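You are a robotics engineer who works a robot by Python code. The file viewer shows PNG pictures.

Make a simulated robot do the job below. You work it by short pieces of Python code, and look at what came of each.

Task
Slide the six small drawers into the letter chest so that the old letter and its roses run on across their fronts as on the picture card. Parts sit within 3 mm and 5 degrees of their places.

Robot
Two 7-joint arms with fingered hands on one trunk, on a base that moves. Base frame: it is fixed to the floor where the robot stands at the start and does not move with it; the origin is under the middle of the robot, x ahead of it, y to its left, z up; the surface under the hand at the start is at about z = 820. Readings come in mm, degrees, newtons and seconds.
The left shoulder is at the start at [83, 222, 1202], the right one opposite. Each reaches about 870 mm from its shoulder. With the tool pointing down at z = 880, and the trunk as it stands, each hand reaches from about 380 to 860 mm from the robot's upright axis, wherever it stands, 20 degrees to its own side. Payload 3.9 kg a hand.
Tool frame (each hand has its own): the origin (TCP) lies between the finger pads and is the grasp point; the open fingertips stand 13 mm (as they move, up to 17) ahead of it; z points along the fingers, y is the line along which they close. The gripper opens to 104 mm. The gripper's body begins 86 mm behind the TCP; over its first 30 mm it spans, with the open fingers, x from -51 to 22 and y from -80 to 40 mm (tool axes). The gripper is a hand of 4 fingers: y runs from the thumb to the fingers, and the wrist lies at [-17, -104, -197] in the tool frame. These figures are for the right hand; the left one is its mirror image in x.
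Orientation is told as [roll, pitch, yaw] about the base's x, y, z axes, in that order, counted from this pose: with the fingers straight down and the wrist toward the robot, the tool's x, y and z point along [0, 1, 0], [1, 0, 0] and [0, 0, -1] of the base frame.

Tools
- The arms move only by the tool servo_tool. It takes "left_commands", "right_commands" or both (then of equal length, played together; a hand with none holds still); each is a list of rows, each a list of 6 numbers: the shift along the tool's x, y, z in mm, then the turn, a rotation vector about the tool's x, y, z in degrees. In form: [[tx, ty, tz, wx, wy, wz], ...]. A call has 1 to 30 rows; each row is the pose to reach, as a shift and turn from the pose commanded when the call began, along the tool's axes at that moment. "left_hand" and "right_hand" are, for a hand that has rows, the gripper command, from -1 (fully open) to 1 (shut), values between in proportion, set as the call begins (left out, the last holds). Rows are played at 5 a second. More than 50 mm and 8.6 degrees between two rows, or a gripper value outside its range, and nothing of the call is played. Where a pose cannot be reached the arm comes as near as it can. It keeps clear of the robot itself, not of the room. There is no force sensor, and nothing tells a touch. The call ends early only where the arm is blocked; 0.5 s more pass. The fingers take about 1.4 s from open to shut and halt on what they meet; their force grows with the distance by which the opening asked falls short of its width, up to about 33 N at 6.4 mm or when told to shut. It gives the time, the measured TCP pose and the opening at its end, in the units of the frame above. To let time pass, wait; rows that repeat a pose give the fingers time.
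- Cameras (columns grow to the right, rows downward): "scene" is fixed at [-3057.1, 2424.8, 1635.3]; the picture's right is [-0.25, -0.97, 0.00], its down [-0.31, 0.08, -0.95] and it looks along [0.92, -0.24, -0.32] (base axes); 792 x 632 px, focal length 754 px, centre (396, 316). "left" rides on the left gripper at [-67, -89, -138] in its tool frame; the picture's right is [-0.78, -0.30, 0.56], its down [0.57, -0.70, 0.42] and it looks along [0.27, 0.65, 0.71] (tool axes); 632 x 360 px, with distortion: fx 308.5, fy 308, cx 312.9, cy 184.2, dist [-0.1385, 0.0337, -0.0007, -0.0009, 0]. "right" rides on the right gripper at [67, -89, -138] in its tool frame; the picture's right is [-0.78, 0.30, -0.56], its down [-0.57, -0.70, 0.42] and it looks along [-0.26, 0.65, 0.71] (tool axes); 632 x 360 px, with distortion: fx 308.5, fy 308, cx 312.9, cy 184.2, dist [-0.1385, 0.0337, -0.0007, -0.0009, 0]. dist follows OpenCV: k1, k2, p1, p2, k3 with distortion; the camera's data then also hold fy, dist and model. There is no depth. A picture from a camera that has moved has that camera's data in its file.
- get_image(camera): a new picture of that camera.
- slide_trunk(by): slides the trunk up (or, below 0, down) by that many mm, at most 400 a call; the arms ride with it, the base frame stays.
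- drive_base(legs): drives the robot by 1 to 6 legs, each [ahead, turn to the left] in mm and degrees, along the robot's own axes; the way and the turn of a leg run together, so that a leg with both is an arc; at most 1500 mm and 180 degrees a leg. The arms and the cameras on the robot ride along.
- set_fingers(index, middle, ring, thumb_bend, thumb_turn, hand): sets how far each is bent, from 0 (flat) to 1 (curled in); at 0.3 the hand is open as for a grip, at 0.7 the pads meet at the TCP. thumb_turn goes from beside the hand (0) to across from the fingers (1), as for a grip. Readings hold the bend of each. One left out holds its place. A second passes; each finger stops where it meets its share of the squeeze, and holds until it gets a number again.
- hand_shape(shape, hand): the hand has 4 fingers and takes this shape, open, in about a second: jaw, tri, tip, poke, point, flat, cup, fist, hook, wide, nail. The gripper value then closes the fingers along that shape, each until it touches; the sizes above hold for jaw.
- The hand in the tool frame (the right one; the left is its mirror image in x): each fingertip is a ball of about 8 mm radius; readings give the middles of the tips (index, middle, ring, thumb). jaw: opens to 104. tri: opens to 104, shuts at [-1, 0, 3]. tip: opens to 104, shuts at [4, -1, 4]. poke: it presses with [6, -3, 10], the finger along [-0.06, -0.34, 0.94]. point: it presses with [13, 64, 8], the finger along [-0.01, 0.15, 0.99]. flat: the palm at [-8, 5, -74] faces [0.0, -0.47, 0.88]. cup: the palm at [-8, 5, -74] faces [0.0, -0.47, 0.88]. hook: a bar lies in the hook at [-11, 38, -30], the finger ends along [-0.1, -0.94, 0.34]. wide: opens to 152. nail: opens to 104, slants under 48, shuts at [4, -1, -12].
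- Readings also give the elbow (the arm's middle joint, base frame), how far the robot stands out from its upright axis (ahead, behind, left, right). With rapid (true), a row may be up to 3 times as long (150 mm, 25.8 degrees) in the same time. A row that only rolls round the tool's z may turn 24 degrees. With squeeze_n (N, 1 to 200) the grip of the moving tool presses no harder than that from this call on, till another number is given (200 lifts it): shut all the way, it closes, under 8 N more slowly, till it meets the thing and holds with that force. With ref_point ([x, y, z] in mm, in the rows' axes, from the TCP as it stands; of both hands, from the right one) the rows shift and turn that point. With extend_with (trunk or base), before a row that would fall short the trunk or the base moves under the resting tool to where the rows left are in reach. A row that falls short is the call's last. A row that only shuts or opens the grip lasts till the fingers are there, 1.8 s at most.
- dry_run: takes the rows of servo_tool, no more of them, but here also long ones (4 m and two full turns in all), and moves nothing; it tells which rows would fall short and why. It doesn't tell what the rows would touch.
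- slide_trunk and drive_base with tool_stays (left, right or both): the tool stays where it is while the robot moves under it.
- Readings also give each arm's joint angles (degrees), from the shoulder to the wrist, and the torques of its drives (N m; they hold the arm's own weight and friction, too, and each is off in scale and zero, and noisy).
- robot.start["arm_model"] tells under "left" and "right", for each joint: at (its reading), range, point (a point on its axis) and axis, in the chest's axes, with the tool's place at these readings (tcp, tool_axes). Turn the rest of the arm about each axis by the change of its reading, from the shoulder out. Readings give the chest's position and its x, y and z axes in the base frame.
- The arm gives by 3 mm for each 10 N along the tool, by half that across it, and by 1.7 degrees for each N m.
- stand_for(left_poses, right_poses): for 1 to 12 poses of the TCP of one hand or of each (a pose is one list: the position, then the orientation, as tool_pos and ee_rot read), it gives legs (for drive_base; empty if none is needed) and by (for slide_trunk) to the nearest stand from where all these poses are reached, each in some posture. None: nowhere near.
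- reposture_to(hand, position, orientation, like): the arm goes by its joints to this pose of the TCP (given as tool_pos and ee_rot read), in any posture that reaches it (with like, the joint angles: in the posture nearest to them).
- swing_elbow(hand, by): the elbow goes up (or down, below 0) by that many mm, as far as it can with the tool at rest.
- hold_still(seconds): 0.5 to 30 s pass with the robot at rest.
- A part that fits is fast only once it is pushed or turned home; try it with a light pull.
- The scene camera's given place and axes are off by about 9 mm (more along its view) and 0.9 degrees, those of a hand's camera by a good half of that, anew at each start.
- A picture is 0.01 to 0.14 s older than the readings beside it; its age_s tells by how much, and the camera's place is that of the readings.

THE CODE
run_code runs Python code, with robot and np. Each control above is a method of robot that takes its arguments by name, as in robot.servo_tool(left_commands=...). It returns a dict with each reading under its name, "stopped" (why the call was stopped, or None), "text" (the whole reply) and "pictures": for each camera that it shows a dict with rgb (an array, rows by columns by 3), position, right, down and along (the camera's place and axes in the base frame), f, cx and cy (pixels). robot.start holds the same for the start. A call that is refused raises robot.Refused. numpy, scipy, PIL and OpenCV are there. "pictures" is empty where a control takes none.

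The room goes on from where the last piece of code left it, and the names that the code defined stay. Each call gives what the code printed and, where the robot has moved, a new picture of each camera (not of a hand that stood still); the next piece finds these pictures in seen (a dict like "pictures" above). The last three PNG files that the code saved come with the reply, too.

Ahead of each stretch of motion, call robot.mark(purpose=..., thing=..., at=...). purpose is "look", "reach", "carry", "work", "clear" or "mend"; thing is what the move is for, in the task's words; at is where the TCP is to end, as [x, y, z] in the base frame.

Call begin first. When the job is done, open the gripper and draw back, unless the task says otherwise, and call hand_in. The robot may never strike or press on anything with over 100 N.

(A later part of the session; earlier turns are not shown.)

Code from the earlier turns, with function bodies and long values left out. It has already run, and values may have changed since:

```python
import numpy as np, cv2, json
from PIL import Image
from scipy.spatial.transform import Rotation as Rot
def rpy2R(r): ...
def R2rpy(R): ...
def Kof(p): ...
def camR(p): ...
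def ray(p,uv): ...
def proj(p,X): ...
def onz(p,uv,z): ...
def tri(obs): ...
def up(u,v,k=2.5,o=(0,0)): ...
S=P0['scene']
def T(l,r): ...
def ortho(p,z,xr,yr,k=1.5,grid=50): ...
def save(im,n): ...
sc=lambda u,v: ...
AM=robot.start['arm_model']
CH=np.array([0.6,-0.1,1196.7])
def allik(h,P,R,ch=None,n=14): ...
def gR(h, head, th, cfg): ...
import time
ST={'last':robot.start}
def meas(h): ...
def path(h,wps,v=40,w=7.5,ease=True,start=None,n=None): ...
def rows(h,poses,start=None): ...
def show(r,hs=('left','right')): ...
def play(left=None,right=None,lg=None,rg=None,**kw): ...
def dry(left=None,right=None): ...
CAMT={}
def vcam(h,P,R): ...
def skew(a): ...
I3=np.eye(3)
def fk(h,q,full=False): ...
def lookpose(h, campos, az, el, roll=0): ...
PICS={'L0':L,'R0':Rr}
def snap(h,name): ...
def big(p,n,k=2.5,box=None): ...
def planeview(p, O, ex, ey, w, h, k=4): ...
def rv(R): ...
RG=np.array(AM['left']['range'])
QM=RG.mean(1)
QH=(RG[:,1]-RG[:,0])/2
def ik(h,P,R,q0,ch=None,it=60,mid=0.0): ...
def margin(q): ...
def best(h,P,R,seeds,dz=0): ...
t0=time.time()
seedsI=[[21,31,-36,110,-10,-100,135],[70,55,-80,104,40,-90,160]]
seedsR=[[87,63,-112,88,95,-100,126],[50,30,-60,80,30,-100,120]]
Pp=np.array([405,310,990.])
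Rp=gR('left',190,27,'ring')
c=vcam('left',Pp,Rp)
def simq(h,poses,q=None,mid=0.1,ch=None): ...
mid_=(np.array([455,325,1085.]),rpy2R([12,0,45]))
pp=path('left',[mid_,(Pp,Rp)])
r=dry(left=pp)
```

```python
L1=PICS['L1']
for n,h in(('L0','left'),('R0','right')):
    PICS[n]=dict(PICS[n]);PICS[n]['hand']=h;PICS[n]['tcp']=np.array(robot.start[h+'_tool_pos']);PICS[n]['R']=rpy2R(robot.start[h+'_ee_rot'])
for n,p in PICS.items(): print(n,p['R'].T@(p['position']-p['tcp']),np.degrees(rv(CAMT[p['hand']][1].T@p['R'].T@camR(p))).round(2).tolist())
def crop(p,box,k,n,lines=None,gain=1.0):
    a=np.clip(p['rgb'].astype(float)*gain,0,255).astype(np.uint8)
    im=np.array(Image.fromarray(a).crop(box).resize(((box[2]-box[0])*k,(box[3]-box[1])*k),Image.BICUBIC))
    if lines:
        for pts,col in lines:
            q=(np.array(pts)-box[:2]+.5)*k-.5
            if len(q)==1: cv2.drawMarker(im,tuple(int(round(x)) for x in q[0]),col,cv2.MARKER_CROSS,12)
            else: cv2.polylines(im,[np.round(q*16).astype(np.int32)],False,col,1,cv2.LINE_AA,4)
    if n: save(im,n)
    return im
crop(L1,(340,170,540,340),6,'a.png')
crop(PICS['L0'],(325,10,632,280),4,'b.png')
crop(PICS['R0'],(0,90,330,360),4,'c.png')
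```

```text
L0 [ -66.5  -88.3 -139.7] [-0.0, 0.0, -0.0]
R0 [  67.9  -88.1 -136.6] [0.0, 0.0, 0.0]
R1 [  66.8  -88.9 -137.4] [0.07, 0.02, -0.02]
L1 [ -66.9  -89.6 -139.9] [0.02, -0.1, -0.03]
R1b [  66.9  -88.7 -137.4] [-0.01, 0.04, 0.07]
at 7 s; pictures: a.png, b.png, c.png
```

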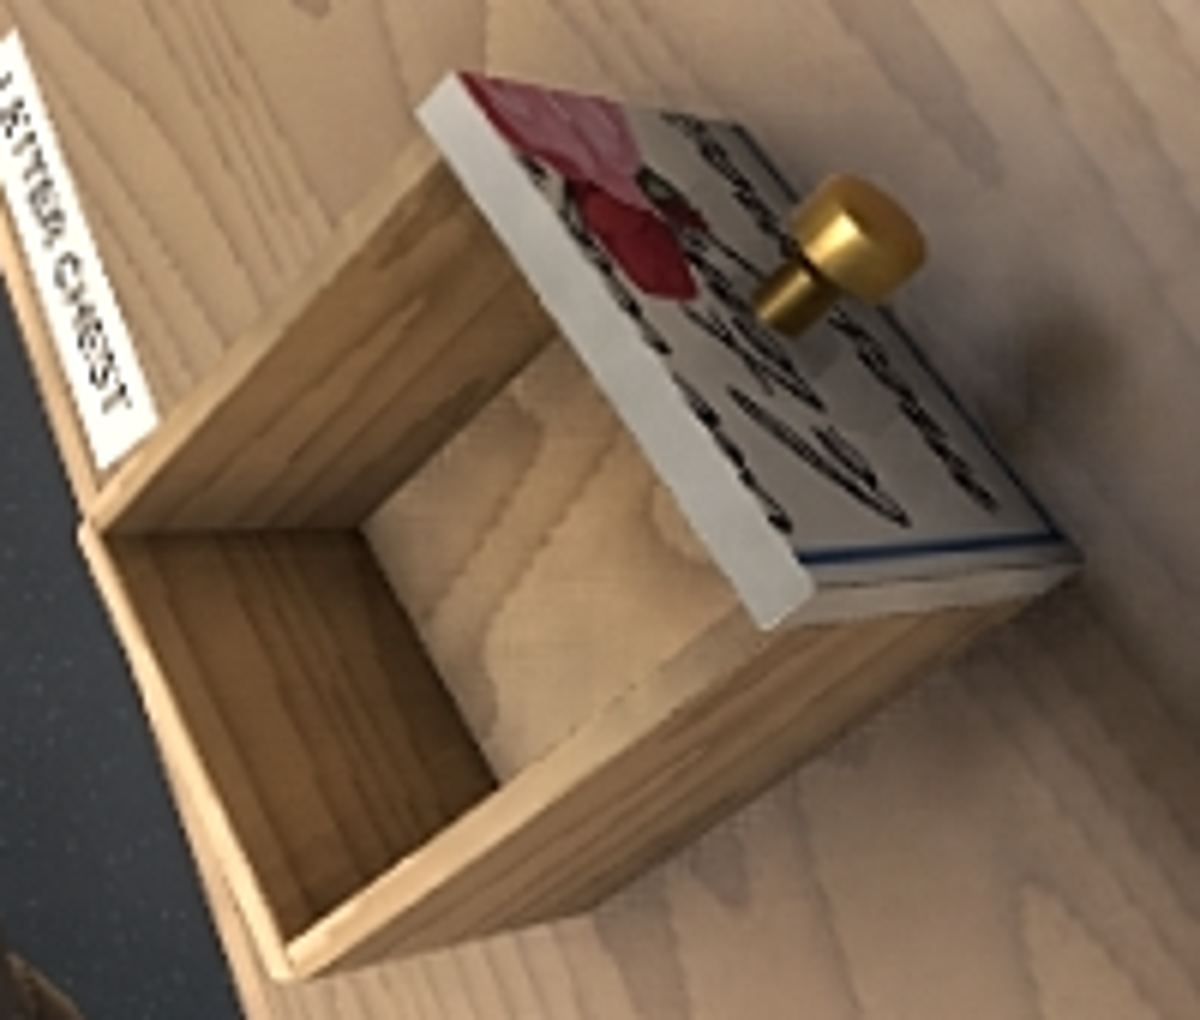

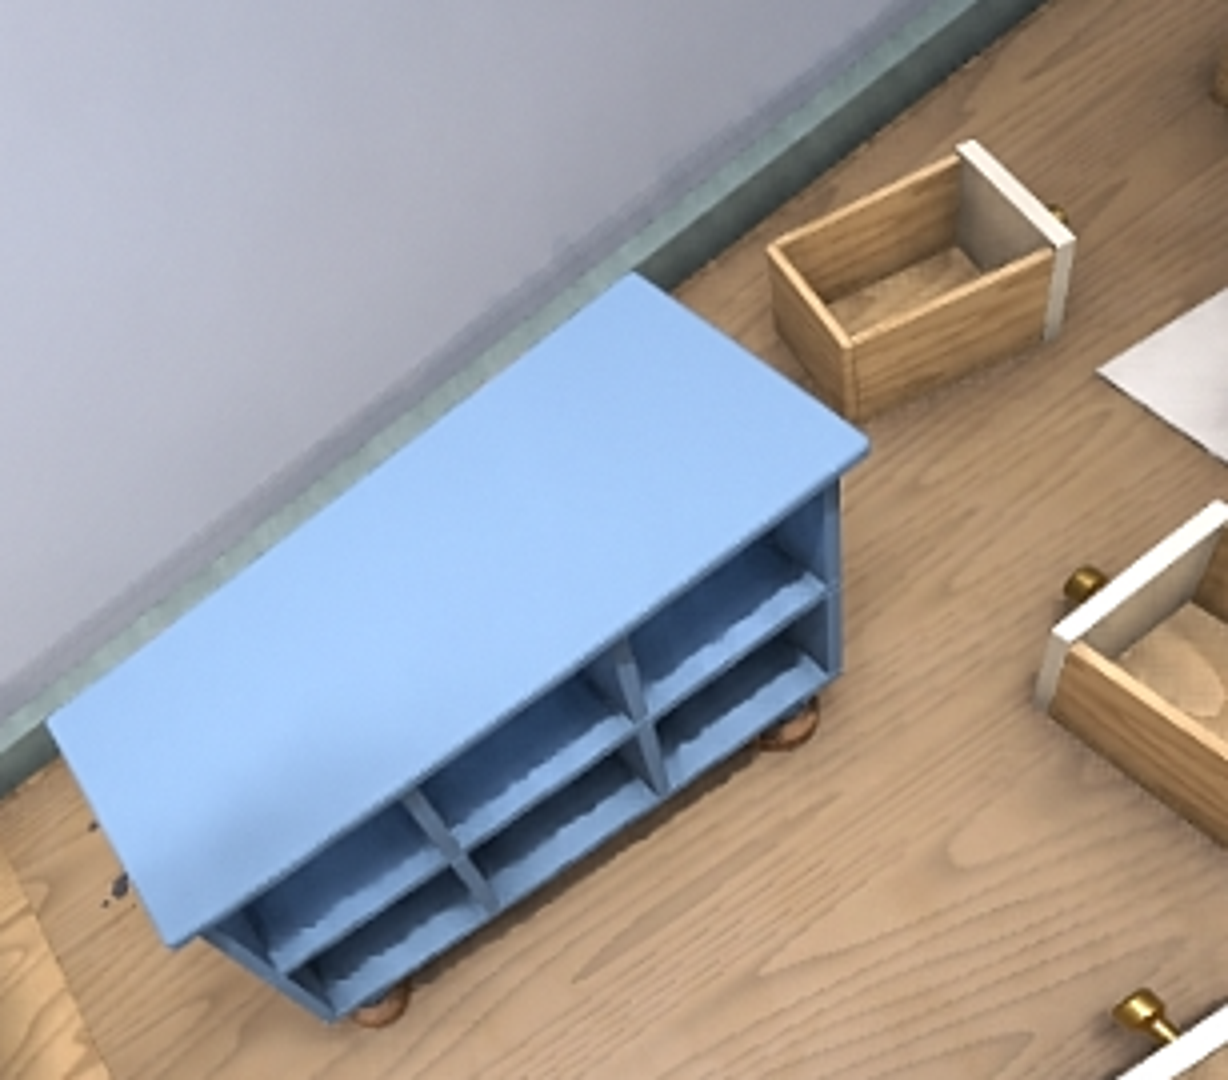

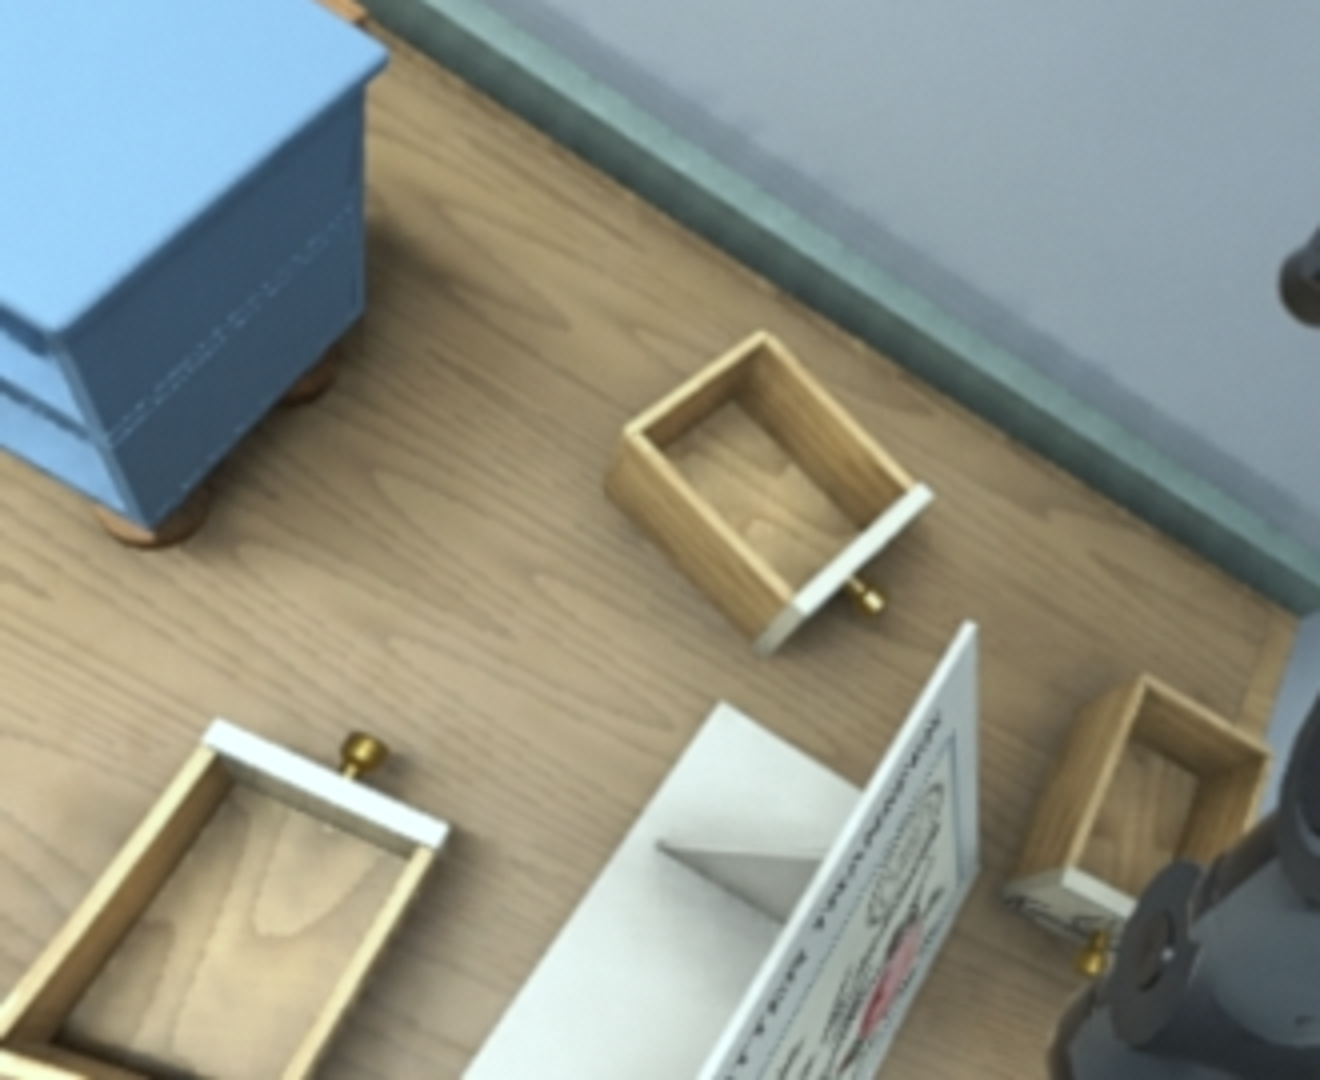

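```python
PR={} # name:(value0, sigma)
def par(n,v,s): PR[n]=(float(v),float(s))
for h in('left','right'):
    for i in range(3): par(f'{h}t{i}',0,3.5);par(f'{h}r{i}',0,0.4)
par('zt',832,30)
for n,v,s in[('Wf',77,9),('Hf',66,9),('Tf',7,3),('Wb',72,9),('Hb',60,9),('Lb',100,9),('t',4,2),('tb',4,2),
 ('cW',262,20),('cD',104,15),('ov',6,5),('ovb',3,5),('ovs',6,5),('cz0',30,15),('czT',207,20),('tT',7,3),('ts',6,2),('td',6,2),('th',6,2),('tB',6,2)]: par(n,v,s)
for n,(x,y,a) in dict(A=(738,-90,77),B=(570,18,184),C=(435,125,184),D=(444,317,190),E=(657,-258,0),F=(476,-260,180),K=(604,250,1.7)).items():
    par(n+'x',x,40);par(n+'y',y,40);par(n+'a',a,15)
V={k:v[0] for k,v in PR.items()}
NOM={h:(np.array([67*(1 if h=='right' else -1),-89,-138.]),CAMT[h][1]) for h in CAMT}
def addpic(n):
    for i in range(3):
        par(f'{n}pt{i}',0,0.5);par(f'{n}pr{i}',0,0.08);V.setdefault(f'{n}pt{i}',0);V.setdefault(f'{n}pr{i}',0)
def rod(v):
    a=np.linalg.norm(v)
    if a<1e-12:return I3
    k=skew(v/a);return I3+np.sin(a)*k+(1-np.cos(a))*k@k
def cam(n,V=None):
    V=V or globals()['V'];p=PICS[n];h=p['hand']
    if 'M0' not in p:p['M0']=camR(p)
    t=np.array([V[f'{h}t{i}']+V.get(f'{n}pt{i}',0) for i in range(3)]);r=np.radians([V[f'{h}r{i}']+V.get(f'{n}pr{i}',0) for i in range(3)])
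    M=p['M0']@rod(r);c=dict(p);c['position']=p['position']+p['M0']@t;c['right'],c['down'],c['along']=M.T;c['M']=M;return c
_camR=camR
def camR(p):
    if 'M' in p: return p['M']
    M=np.array([p['right'],p['down'],p['along']],float).T
    U,_,W=np.linalg.svd(M); return U@W
def Rz(a): a=np.radians(a);return np.array([[np.cos(a),-np.sin(a),0],[np.sin(a),np.cos(a),0],[0,0,1]])
def opose(o,V):
    if o+'z' in V: return np.array([V[o+'x'],V[o+'y'],V[o+'z']]),Rz(V[o+'a'])@rod(np.radians([0,V[o+'p'],0]))@rod(np.radians([V[o+'r'],0,0]))
    return np.array([V[o+'x'],V[o+'y'],V['zt']]),Rz(V[o+'a'])
def dpts(V):
    d={}
    for s,sg in(('L',1),('R',-1)):
        f=sg*V['Wf']/2;b=sg*V['Wb']/2;i=b-sg*V['t']
        d['FT'+s]=(0,f,V['Hf']);d['FB'+s]=(0,f,0);d['PT'+s]=(V['Tf'],f,V['Hf']);d['PB'+s]=(V['Tf'],f,0)
        d['BT'+s]=(V['Lb'],b,V['Hb']);d['BB'+s]=(V['Lb'],b,0);d['IT'+s]=(V['Lb']-V['t'],i,V['Hb']);d['IB'+s]=(V['Lb']-V['t'],i,V['tb'])
        d['ST'+s]=(V['Tf'],b,V['Hb']);d['SB'+s]=(V['Tf'],b,0);d['JT'+s]=(V['Tf'],i,V['Hb']);d['JB'+s]=(V['Tf'],i,V['tb'])
    return d
def kgeo(V):
    ow=(V['cW']-2*V['ts']-2*V['td'])/3;z0=V['cz0']+V['tB'];z1=V['czT']-V['tT'];oh=(z1-z0-V['th'])/2
    return ow,oh,[ow+V['td'],0,-ow-V['td']],[z0+oh+V['th'],z0]
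def kpts(V):
    d={}
    for s,sg in(('L',1),('R',-1)):
        w=sg*V['cW']/2;o=w+sg*V['ovs']
        d['TF'+s]=(-V['ov'],o,V['czT']);d['TB'+s]=(V['cD']+V['ovb'],o,V['czT']);d['UF'+s]=(-V['ov'],o,V['czT']-V['tT']);d['UB'+s]=(V['cD']+V['ovb'],o,V['czT']-V['tT'])
        d['BF'+s]=(0,w,V['cz0']);d['BB'+s]=(V['cD'],w,V['cz0']);d['SF'+s]=(0,w,V['czT']-V['tT']);d['SB'+s]=(V['cD'],w,V['czT']-V['tT'])
    ow,oh,ys,zs=kgeo(V)
    for r in range(2):
        for c in range(3):
            for s,sg in(('L',1),('R',-1)):
                for e,z in(('B',zs[r]),('T',zs[r]+oh)):
                    d[f'{r}{c}{e}{s}']=(0,ys[c]+sg*ow/2,z);d[f'{r}{c}{e}{s}i']=(V['cD']-5,ys[c]+sg*ow/2,z)
    return d
OBS=[] # (pic,obj,ptname,uv,sigma)
def ob(pic,o,k,org,sg=0.5,**pts):
    for n,uv in pts.items(): OBS.append((pic,o,n.lstrip('_'),np.array(up(*uv,k,org)),sg))
ob('L1','D',6,(340,170),FTR=(458,70),PTR=(416,112),FTL=(815,584),PTL=(768,632),FBL=(1084,562),FBR=(742,124),BTL=(283,985),BTR=(78,530),BBL=(588,912),ITL=(287,948),ITR=(103,532),IBR=(360,528))
ob('L0','A',4,(325,10),FTR=(970,140),PTR=(955,149),FTL=(1076,238),PTL=(1061,248),FBL=(1060,335),PBL=(1045,340),BTR=(768,246),BTL=(847,347),BBL=(850,420),BBR=(777,327))
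ob('L0','B',4,(325,10),FTR=(1053,631),PTR=(1068,644),FTL=(1216,501),FBR=(1035,700),PBR=(1048,713))
ob('L0','D',2.5,(0,0),FTL=(1281,791),FTR=(1172,876));ob('L0','C',2.5,(0,0),FTR=(1485,720))
ob('L0','K',4,(325,10),TBR=(634,272),TFR=(869,440),TBL=(47,718),TFL=(170,945),BFR=(841,676),BFL=(328,1024))
ob('R0','A',4,(0,90),BTR=(764,330),BTL=(622,430),BBL=(605,487),FTR=(935,492),PTR=(920,480),FTL=(806,614),PTL=(791,603),FBL=(767,655),PBL=(753,645))
ob('R0','B',4,(0,90),FTR=(218,718),PTR=(201,739),FTL=(451,825),PTL=(440,848))
ob('R0','E',4,(0,90),FTL=(1062,883),PTL=(1066,868),FBL=(1005,895),BTL=(1145,677),BTR=(1271,755))
ob('R0','K',4,(0,90),TBR=(386,52),TFR=(55,326),BFR=(150,531),BBR=(363,312))
ob('R1','E',2.5,(0,0),FTL=(415,747),PTL=(424,766),FTR=(260,877),PTR=(268,897),FBR=(119,843),PBR=(121,860),FBL=(330,733))
ob('R1','F',2.5,(0,0),FTL=(116,264),PTL=(113,237),FTR=(339,278),PTR=(338,254))
ob('R1','A',2.5,(0,0),FTR=(590,821),PTR=(601,820),BTR=(657,766))
for n in('L0','R0','L1','R1'):addpic(n)
EDG=[] # (pic,obj,a,b,t array,uv array,normal array,sigma)
TEX=[] # (picA,uvA,picB,uvB): points on the mat
EXTRA=[]
def resid(V,obs,edg,tex,free):
    cs={};dp=dpts(V);kp=kpts(V);ps={};out=[]
    def C(n):
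        if n not in cs:cs[n]=cam(n,V)
        return cs[n]
    def W(o,n):
        if o not in ps:ps[o]=opose(o,V)
        return ps[o][0]+ps[o][1]@np.array((kp if o=='K' else dp)[n],float)
    by={}
    for i,(pic,o,n,uv,sg) in enumerate(obs): by.setdefault(pic,[]).append(i)
    ro=np.zeros((len(obs),2))
    for pic,ii in by.items():
        ro[ii]=(proj(C(pic),np.array([W(obs[i][1],obs[i][2]) for i in ii]))-np.array([obs[i][3] for i in ii]))/np.array([[obs[i][4]] for i in ii])
    out.append(ro.ravel())
    by={}
    for e in edg: by.setdefault(e[0],[]).append(e)
    for pic,es in by.items():
        X=np.vstack([W(e[1],e[2])+np.outer(e[4],W(e[1],e[3])-W(e[1],e[2])) for e in es])
        out.append(((proj(C(pic),X)-np.vstack([e[5] for e in es]))*np.vstack([e[6]/e[7] for e in es])).sum(1))
    for a,ua,b,ub,sg in tex:
        ca=C(a);d=ua@ca['M'].T;X=ca['position']+d*((V['zt']-ca['position'][2])/d[:,2])[:,None]
        out.append(((proj(C(b),X)-ub)/sg).ravel())
    for f in EXTRA: out.append(np.atleast_1d(f(V,C)))
    out=np.concatenate(out);out=np.sign(out)*np.sqrt(2*4*(np.sqrt(1+out**2/4)-1))
    return np.r_[out,[(V[k]-PR[k][0])/PR[k][1] for k in free]]
def solve(free=None,obs=None,edg=None,tex=None,quiet=False):
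    free=list(free or PR);obs=OBS if obs is None else obs;edg=EDG if edg is None else edg;tex=TEX if tex is None else tex
    def f(x):
        U=dict(V);U.update(zip(free,x));return resid(U,obs,edg,tex,free)
    x=np.array([V[k] for k in free],float)
    for it in range(8):
        r=f(x);J=np.array([(f(x+1e-3*e)-r)/1e-3 for e in np.eye(len(x))]).T
        dx=-np.linalg.solve(J.T@J,J.T@r);x=x+dx
        if np.abs(dx).max()<0.03:break
    V.update(zip(free,map(float,x)));sd=dict(zip(free,np.sqrt(np.diag(np.linalg.inv(J.T@J)))))
    if not quiet:
        print('rms',np.sqrt((r**2).mean()).round(2),len(r));print(' '.join(f'{k}={V[k]:.2f}({sd[k]:.1f})' for k in free if 'pt' not in k and 'pr' not in k))
    return sd
t0=time.time();sd=solve();print(time.time()-t0)
r=resid(V,OBS,[],[],[]).reshape(-1,2)
for o,e in zip(OBS,r):
    if np.abs(e).max()>1.8:print(o[:3],e*.5)
```

```text
rms 1.05 222
leftt0=3.25(1.8) leftr0=-0.05(0.2) leftt1=-1.00(1.2) leftr1=-0.04(0.1) leftt2=-4.37(1.4) leftr2=0.12(0.2) rightt0=0.89(1.9) rightr0=0.14(0.2) rightt1=3.05(1.3) rightr1=-0.28(0.2) rightt2=1.37(1.9) rightr2=0.35(0.1) zt=836.85(1.6) Wf=76.48(0.3) Hf=63.35(0.5) Tf=7.24(0.2) Wb=73.23(0.5) Hb=61.04(0.6) Lb=97.85(0.4) t=3.48(0.3) tb=3.69(0.9) cW=258.67(1.1) cD=105.03(1.0) ov=6.00(0.8) ovb=-1.13(1.2) ovs=6.86(0.5) cz0=43.02(1.7) czT=206.74(1.2) tT=7.00(3.0) ts=6.00(2.0) td=6.00(2.0) th=6.00(2.0) tB=6.00(2.0) Ax=733.21(0.8) Ay=-89.96(1.1) Aa=76.38(0.3) Bx=567.97(0.7) By=18.23(0.7) Ba=185.15(0.4) Cx=430.03(9.7) Cy=129.82(1.1) Ca=184.43(14.6) Dx=439.20(1.0) Dy=313.89(0.8) Da=190.07(0.3) Ex=655.17(0.9) Ey=-257.86(1.3) Ea=0.72(0.3) Fx=477.88(1.1) Fy=-264.32(1.3) Fa=179.91(0.3) Kx=600.66(1.1) Ky=245.93(0.8) Ka=1.75(0.2)
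1.3781793117523193
('L1', 'D', 'BBL') [-2.3  0.7]
('L0', 'A', 'BBL') [0.3 1.1]
('R0', 'A', 'BTL') [0.9 0.1]
('R0', 'E', 'FBL') [-1.4  1.1]
('R0', 'E', 'BTR') [ 1.1 -0.2]
('R1', 'E', 'FTL') [1.6 0.8]
('R1', 'E', 'PBR') [1.2 0.2]
('R1', 'E', 'FBL') [-5.  -1.1]
('R1', 'A', 'FTR') [1.  0.7]
('R1', 'A', 'PTR') [-0.9 -0.7]
at 7 s; pictures: none, as the robot has not moved
```

```python
from scipy.ndimage import map_coordinates, gaussian_filter
DE=[('FTL','FTR'),('PTL','PTR'),('FBL','FBR'),('BTL','BTR'),('ITL','ITR'),('BBL','BBR')]
for s in 'LR': DE+=[('FT'+s,'FB'+s),('PT'+s,'PB'+s),('ST'+s,'BT'+s),('JT'+s,'IT'+s),('SB'+s,'BB'+s),('BT'+s,'BB'+s),('FT'+s,'PT'+s)]
KE=[('TFL','TFR'),('TBL','TBR'),('UFL','UFR'),('BFL','BFR')]
for s in 'LR': KE+=[('TF'+s,'TB'+s),('BF'+s,'SF'+s),('BF'+s,'BB'+s),('BB'+s,'SB'+s)]
for r_ in range(2):
    for c_ in range(3):
        k=f'{r_}{c_}';KE+=[(k+'BL',k+'BR'),(k+'TL',k+'TR'),(k+'BL',k+'TL'),(k+'BR',k+'TR')]
def boxes(o,V):
    if o=='K':
        w=V['cW']/2;D=V['cD'];z0=V['cz0'];z1=V['czT']-V['tT'];ow,oh,ys,zs=kgeo(V)
        return [((-V['ov'],-w-V['ovs'],z1),(D+V['ovb'],w+V['ovs'],V['czT'])),((0,-w,z0),(D,w,zs[1])),((0,-w,zs[1]+oh),(D,w,zs[0])),((D-5,-w,z0),(D,w,z1)),
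          ((0,-w,z0),(D,-w+V['ts'],z1)),((0,w-V['ts'],z0),(D,w,z1)),((0,ow/2,z0),(D,ow/2+V['td'],z1)),((0,-ow/2-V['td'],z0),(D,-ow/2,z1))]
    b=V['Wb']/2;t=V['t'];T=V['Tf'];Lb=V['Lb'];H=V['Hb']
    return [((0,-V['Wf']/2,0),(T,V['Wf']/2,V['Hf'])),((T,-b,0),(Lb,-b+t,H)),((T,b-t,0),(Lb,b,H)),((Lb-t,-b,0),(Lb,b,H)),((T,-b,0),(Lb,b,V['tb'])),((-21,-8,V['Hf']/2-8),(0,8,V['Hf']/2+8))]
def hidden(cp,X,objs,V):
    hid=np.zeros(len(X),bool)
    for o in objs:
        P,R=opose(o,V);a=R.T@(cp-P);d=(X-P)@R-a;d[np.abs(d)<1e-9]=1e-9
        for lo,hi in boxes(o,V):
            t1=(np.array(lo)+.25-a)/d;t2=(np.array(hi)-.25-a)/d
            tn=np.minimum(t1,t2).max(1);tf=np.maximum(t1,t2).min(1)
            hid|=(tn<tf)&(tn<0.999)&(tf>0)
    return hid
HM={'left':[(0,195),(60,160),(195,102),(225,108),(312,155),(310,190),(262,205),(305,265),(305,295),(362,335),(362,360),(255,360),(215,325),(150,280),(85,360),(0,360)]}
HM['right']=[(632-x-2,y-14) if y<360 else (632-x-2,360) for x,y in HM['left']]
def handmask(p):
    m=np.zeros((360,632),np.uint8)
    for poly in p.get('mask',[HM[p['hand']]]): cv2.fillPoly(m,[np.array(poly,np.int32)],1)
    return m
def edges(pic,o,objs,step=3.0):
    c=cam(pic);P,R=opose(o,V);pt=kpts(V) if o=='K' else dpts(V);m=handmask(c);out=[]
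    for a,b in(KE if o=='K' else DE):
        A=P+R@np.array(pt[a],float);B=P+R@np.array(pt[b],float)
        ln=np.linalg.norm(B-A);dist=np.linalg.norm((A+B)/2-c['position']);n=int(max(3,ln/dist*308/step))
        mg=min(.3,2.0/ln);t=np.linspace(mg,1-mg,n);X=A+np.outer(t,B-A);uv=proj(c,X);cc=(X-c['position'])@c['M']
        ok=(uv[:,0]>4)&(uv[:,0]<627)&(uv[:,1]>4)&(uv[:,1]<355)&(np.hypot(cc[:,0],cc[:,1])<1.6*cc[:,2])
        ok&=~hidden(c['position'],X,objs,V)
        ok[ok]&=m[uv[ok,1].astype(int),uv[ok,0].astype(int)]==0
        if ok.sum()<2:continue
        d=proj(c,X+(B-A)/ln*.5)-uv;d/=np.linalg.norm(d,axis=1)[:,None]+1e-9
        out.append((a,b,t[ok],uv[ok],np.c_[-d[ok,1],d[ok,0]]))
    return out
def findedges(pic,o,objs,rad=1.8,thr=5,sg=0.8,skip=()):
    p=PICS[pic]
    if 'lin' not in p: p['lin']=gaussian_filter(p['rgb'].astype(float),(0.4,0.4,0))
    out=[];ss=np.arange(-rad-1,rad+1.01,.2)
    for a,b,t,uv,nr in edges(pic,o,objs):
        if (a,b) in skip: continue
        tg=np.c_[nr[:,1],-nr[:,0]];prof=0
        for k in(-1.5,0,1.5):
            Q=uv[:,None,:]+ss[None,:,None]*nr[:,None,:]+k*tg[:,None,:]
            prof=prof+np.stack([map_coordinates(p['lin'][...,ch],[Q[...,1],Q[...,0]],order=1,mode='nearest') for ch in range(3)],-1)/3
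        g=np.linalg.norm(prof[:,6:]-prof[:,:-6],axis=2)/1.2/1.73;sm=ss[3:-3]
        g=gaussian_filter(g,(0,1),mode='nearest')
        pk=(g[:,1:-1]>=g[:,:-2])&(g[:,1:-1]>g[:,2:]);sc_=np.where(pk,g[:,1:-1]*np.exp(-(sm[1:-1]/rad)**2*.7),0)
        j=sc_.argmax(1)+1;i=np.arange(len(j));ok=(sc_.max(1)>0)&(g[i,j]>thr)
        den=g[i,j-1]-2*g[i,j]+g[i,j+1];off=sm[j]+.2*np.where(den<-1e-9,.5*(g[i,j-1]-g[i,j+1])/np.minimum(den,-1e-9),0)
        if ok.sum()>=max(2,.4*len(ok)): out.append((pic,o,a,b,t[ok],(uv+off[:,None]*nr)[ok],nr[ok],sg*np.sqrt(max(1,ok.sum()/6))))
    return out
def overlay(pic,objs,box,k,n,gain=1.0,found=True):
    ls=[]
    for o in objs:
        for a,b,t,uv,nr in edges(pic,o,objs,step=1.5):
            br=np.where(np.diff(t)>1.5*np.diff(t).min())[0]+1
            for seg in np.split(uv,br):
                if len(seg)>1: ls.append((seg,(0,255,0) if o!='K' else (255,0,0)))
    return crop(PICS[pic],box,k,n,ls,gain)
VIS={'L0':'ABCDK','R0':'ABEK','L1':'D','R1':'AEF'}
OBS[:]=[o[:4]+(1.2,) for o in OBS if o[:3] not in[('R1','E','FBL'),('L1','D','BBL')]]
for it in range(3):
    EDG[:]=[e for pic,os_ in VIS.items() for o in os_ for e in findedges(pic,o,os_)]
    solve(quiet=it<2)
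overlay('L1','D',(340,170,540,340),6,'a.png');overlay('L0','ABCDK',(325,10,632,360),3,'b.png');overlay('R0','ABEK',(0,90,330,360),4,'c.png');
```

```text
rms 0.42 2744
leftt0=1.37(1.6) leftr0=-0.27(0.1) leftt1=-2.24(1.0) leftr1=0.37(0.1) leftt2=-3.57(1.3) leftr2=0.11(0.1) rightt0=1.14(1.6) rightr0=-0.05(0.1) rightt1=1.02(1.0) rightr1=-0.39(0.1) rightt2=2.50(1.7) rightr2=0.08(0.1) zt=836.10(1.5) Wf=75.99(0.3) Hf=65.14(0.4) Tf=7.91(0.1) Wb=75.45(0.2) Hb=61.53(0.4) Lb=99.70(0.3) t=4.59(0.1) tb=3.38(1.4) cW=259.00(0.8) cD=105.60(0.8) ov=4.50(0.4) ovb=0.65(0.8) ovs=7.47(0.4) cz0=44.27(1.2) czT=205.95(0.9) tT=6.12(0.9) ts=7.09(0.4) td=7.07(0.3) th=1.47(0.9) tB=1.83(1.1) Ax=731.43(0.7) Ay=-90.67(0.9) Aa=76.26(0.2) Bx=566.97(0.6) By=18.18(0.6) Ba=185.07(0.3) Cx=430.51(0.6) Cy=129.86(0.6) Ca=186.24(0.6) Dx=439.91(0.8) Dy=313.78(0.7) Da=189.72(0.2) Ex=654.28(0.8) Ey=-257.73(1.1) Ea=0.62(0.3) Fx=478.25(0.9) Fy=-264.85(1.1) Fa=180.42(0.2) Kx=598.94(0.7) Ky=245.53(0.6) Ka=1.99(0.2)
at 7 s; pictures: a.png, b.png, c.png
```

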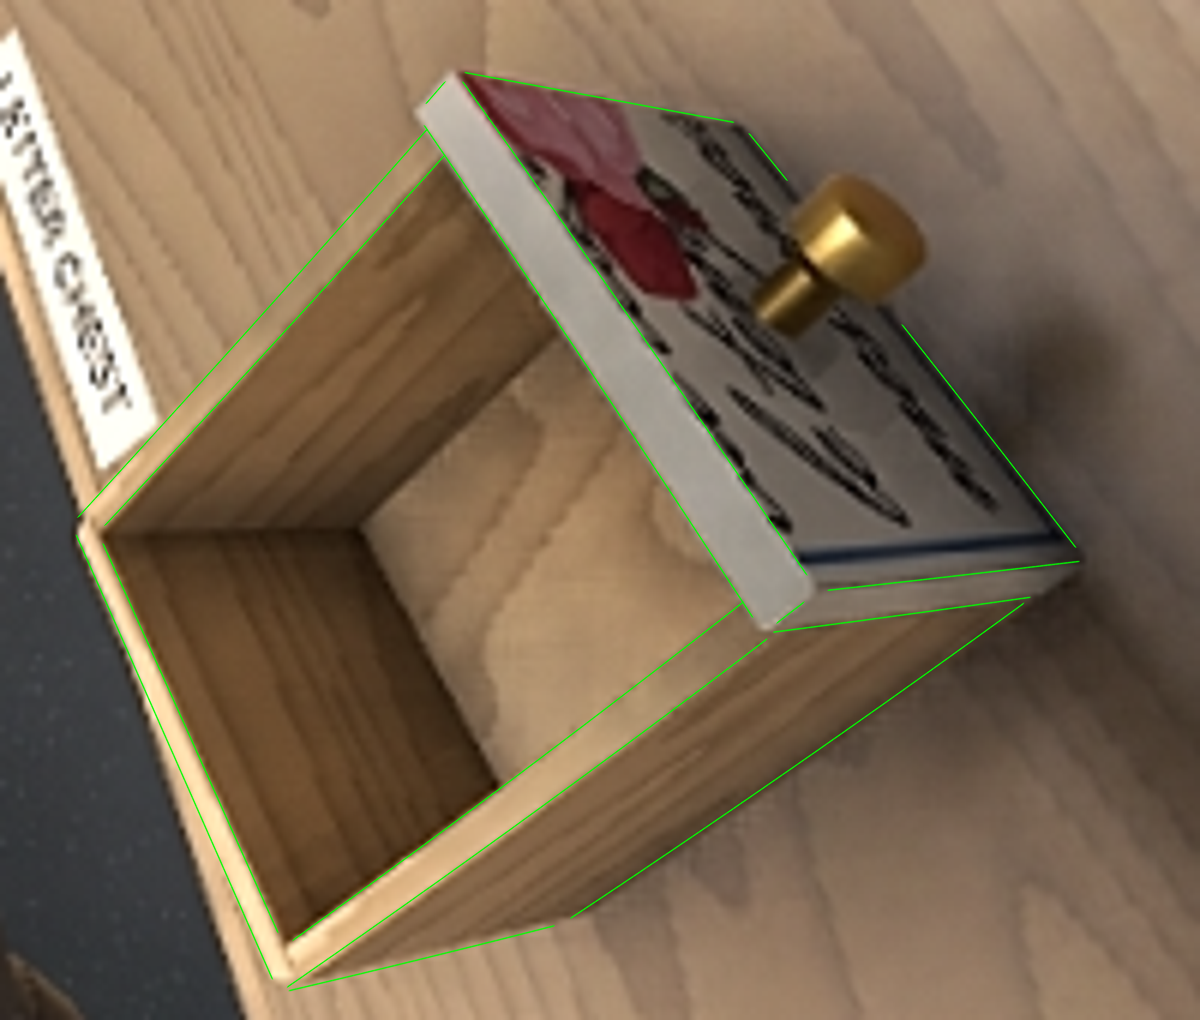

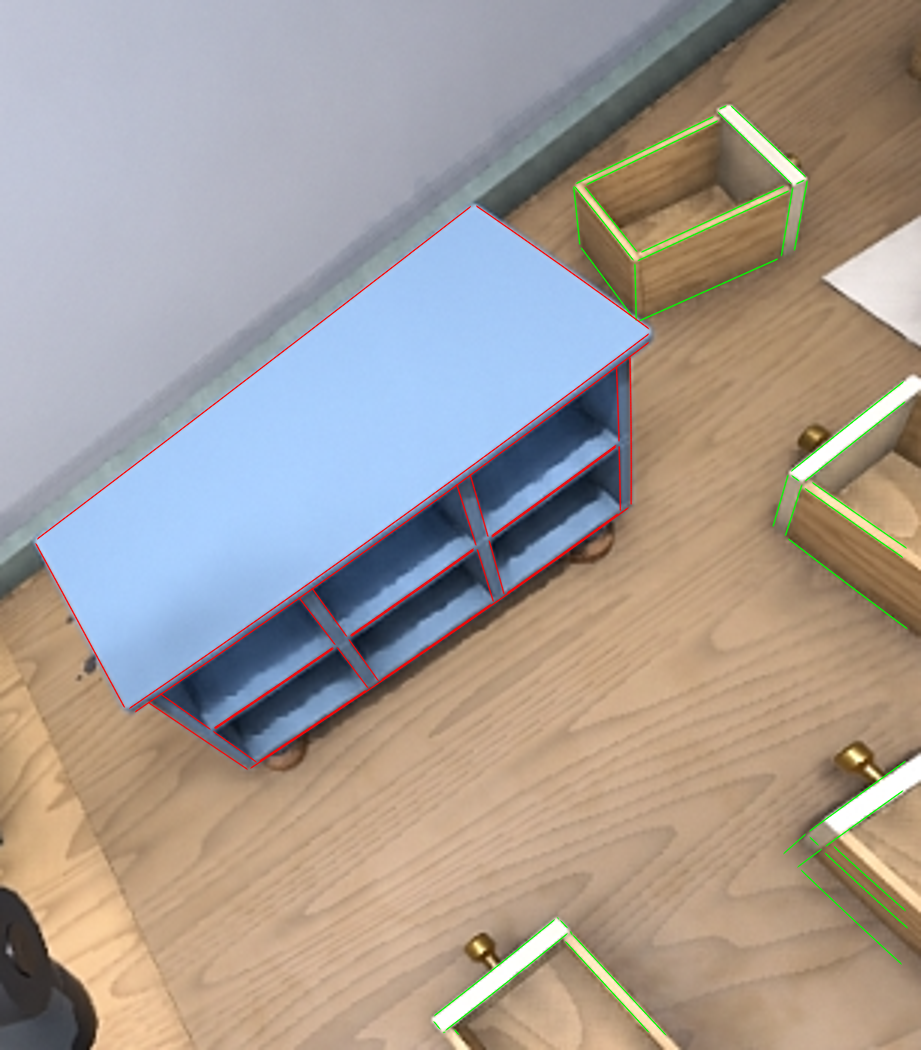

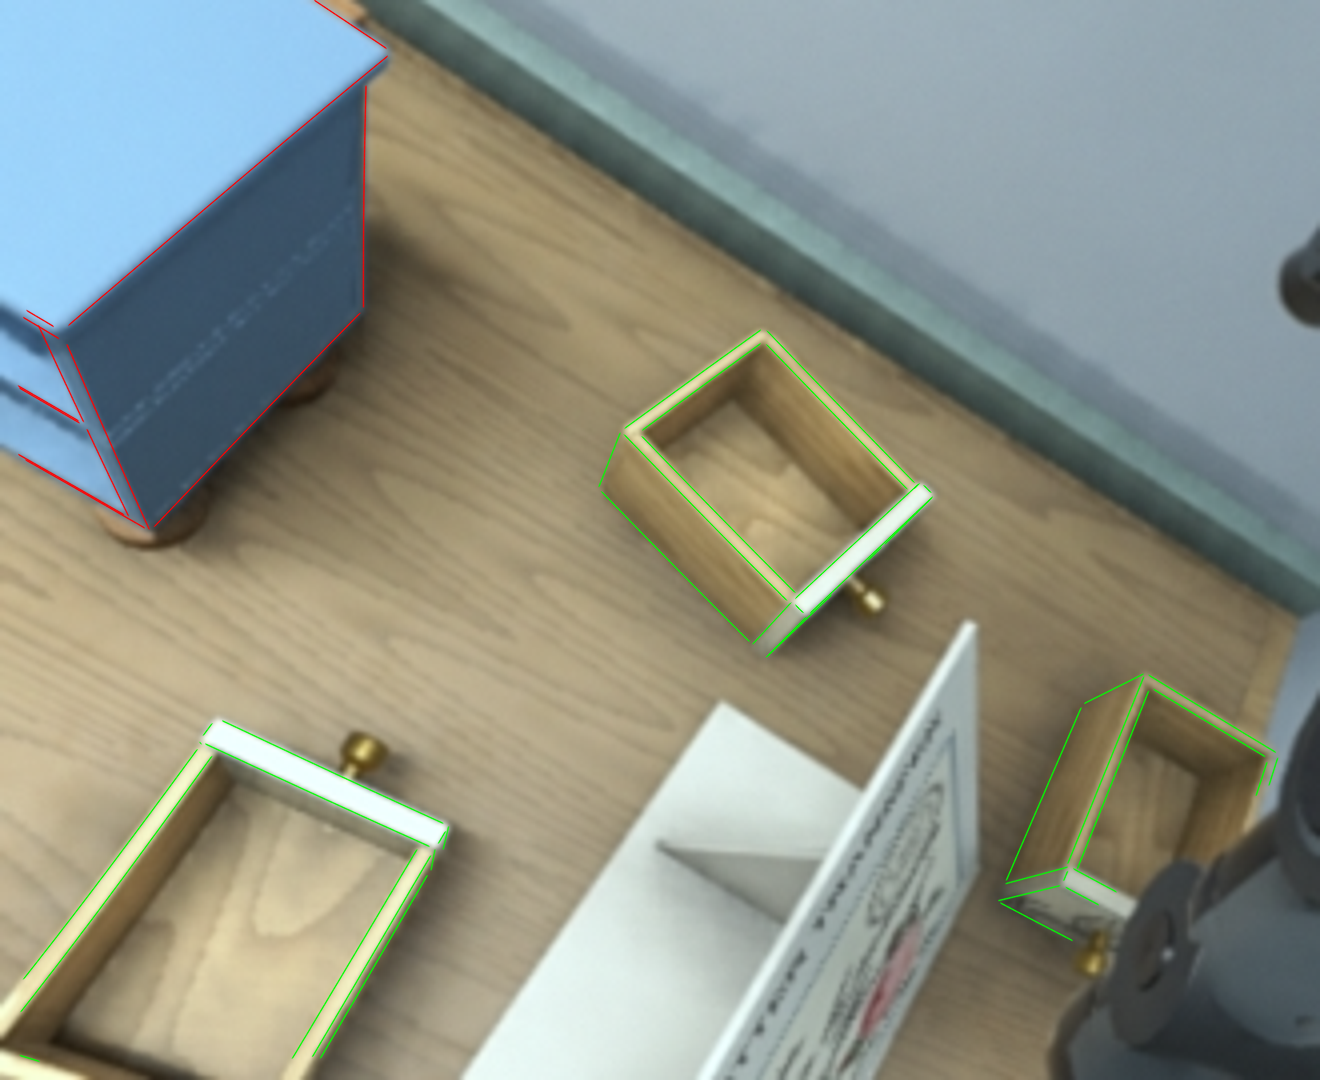

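```python
def graspose(h,o,th,cfg,s=22,hh=37):
    P,R=opose(o,V);return P+R@np.array([s,0,hh]),gR(h,V[o+'a'],th,cfg)
Pg,Rg=graspose('left','D',27,'ring');print(Pg)
pp=path('left',[(Pg+[-2,0,45],Rg),(Pg,Rg)],v=30)
r=dry(left=pp)
if 'every row' in r['text']:
    robot.mark(purpose='reach',thing='bottom left drawer',at=[float(x) for x in Pg])
    play(left=pp)
    p=snap('left','L2');addpic('L2');overlay('L2','D',(200,0,632,360),3,'a.png')
    print(ST['last']['left_fingertips'],ST['last']['chest position'])
```

```text
[418.2 310.1 873.1]
every row is in reach
left fingertips at the last pose, as now bent (base frame): [[417.0, 371.0, 866.0], [396.0, 368.0, 875.0], [377.0, 365.0, 890.0], [428.0, 252.0, 873.0]]
t 9.0 stopped None
  left [417.4, 311.6, 873.1] [27.1, -0.1, 99.7] gap 103.7 q [88.3, 67.1, -110.9, 113.2, 97.2, -98.8, 149.7] elb [297.7, 417.6, 1260.5] err [-0.8  1.5 -0. ]
[[-11.5, 59.0, 3.2], [11.1, 59.8, 4.1], [35.4, 60.0, 0.0], [-0.6, -59.5, 1.9]] [0.6, -0.2, 1196.5]
at 9 s; pictures: scene, left, a.png
```

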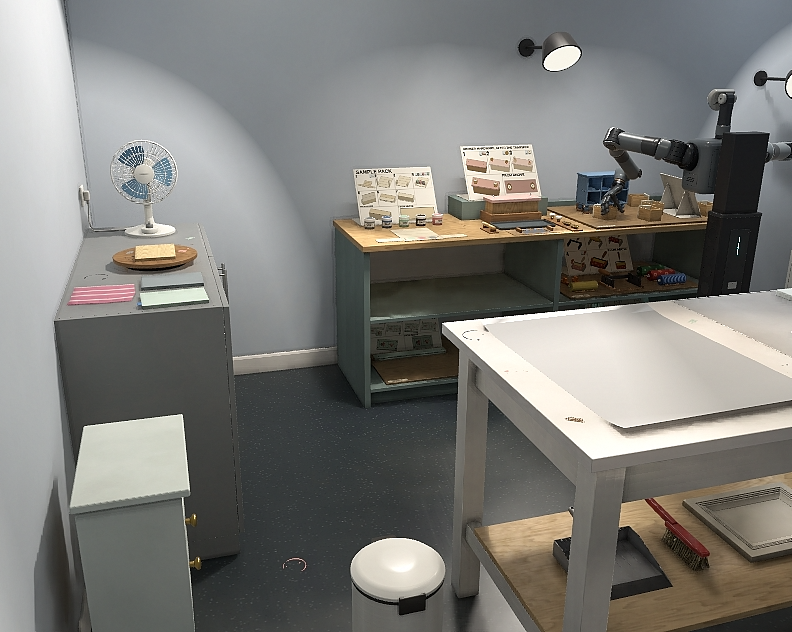

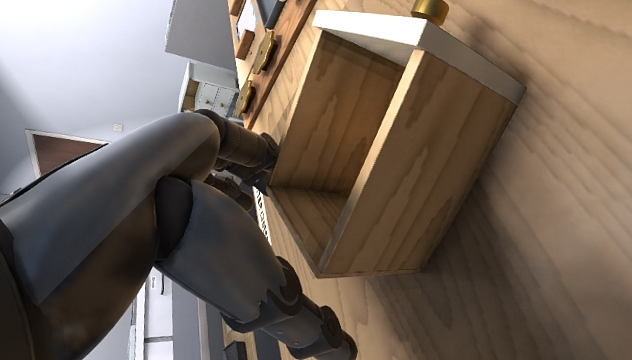

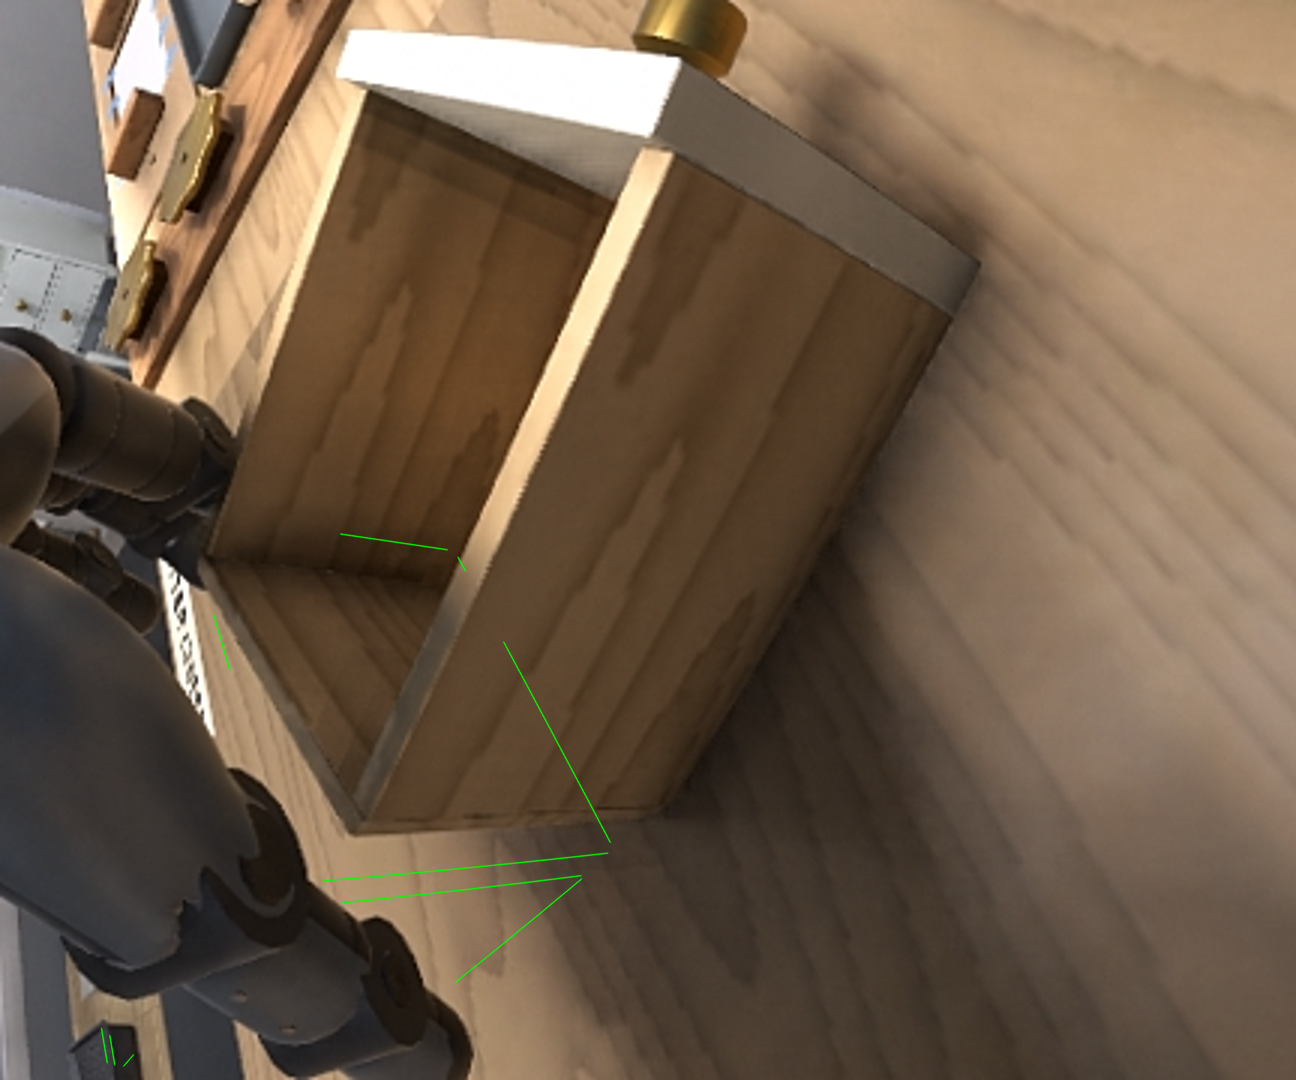

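```python
L2=PICS['L2'];c=cam('L2');print(c['position'],L2['age_s'])
for nm,uv,z in[('FBL',(981,264),0),('PBL',(950,316),0),('BBL',(668,812),0),('FTL',(680,58),65),('FTR',(352,31),65),('BTL',(358,836),61.5),('BTR',(200,560),61.5)]:
    print(nm,onz(c,up(*uv,3,(200,0)),V['zt']+z))
sn=robot.get_image(camera='scene')['pictures']['scene']
a=crop(S,(560,140,700,240),8,None);b=crop(sn,(560,140,700,240),8,None);save(a,'a.png');save(b,'b.png')
print(ST['last']['text'])
```

```text
[558.1 244.4 965.9] 0.035
FBL [546.2 319.4 836.1]
PBL [539.  316.5 836.1]
BBL [460.3 278.  836.1]
FTL [546.  319.7 901.1]
FTR [514.  385.8 901.1]
BTL [459.2 278.1 897.6]
BTR [429.7 342.9 897.6]
time: 9.0
left_tool_pos: [417.4, 311.6, 873.1]
left_ee_rot: [27.1, -0.1, 99.7]
left_finger_gap: 103.7
left_shape: jaw
left_bend: [0.3, 0.3, 0.3, 0.3, 0.98]
left_fingertips: [[-11.5, 59.0, 3.2], [11.1, 59.8, 4.1], [35.4, 60.0, 0.0], [-0.6, -59.5, 1.9]]
left_joint angles: [88.3, 67.1, -110.9, 113.2, 97.2, -98.8, 149.7]
left_joint torques: [14.54, 5.11, 6.74, 0.27, -0.78, -0.84, 0.15]
left_elbow: [297.7, 417.6, 1260.5]
right_tool_pos: [565.1, -279.2, 1063.3]
right_ee_rot: [-44.9, -8.0, 125.2]
right_finger_gap: 103.7
right_shape: jaw
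right_bend: [0.3, 0.3, 0.3, 0.3, 0.98]
right_fingertips: [[12.6, 59.7, 3.0], [-10.8, 60.7, 3.8], [-35.0, 60.2, -0.7], [-0.3, -59.8, 0.7]]
right_joint angles: [41.5, 83.4, -47.3, 81.0, -27.2, 76.3, 35.5]
right_joint torques: [10.23, 8.07, 9.87, -1.91, 1.14, 0.24, 0.0]
right_elbow: [187.4, -490.3, 1193.4]
left joints allow a turn about the tool's z of: [310.0, -60.0]
trunk travel left (down, up): [-650.0, 290.0]
robot x, y, heading: [-0.1, -3.4, 0.1]
stands out: [614.0, 235.0, 496.0, 562.0]
chest position: [0.6, -0.2, 1196.5]
chest axes: [[1.0, 0.0001, -0.0001], [-0.0001, 1.0, 0.0], [0.0001, 0.0, 1.0]]
at 9 s; pictures: a.png, b.png
```

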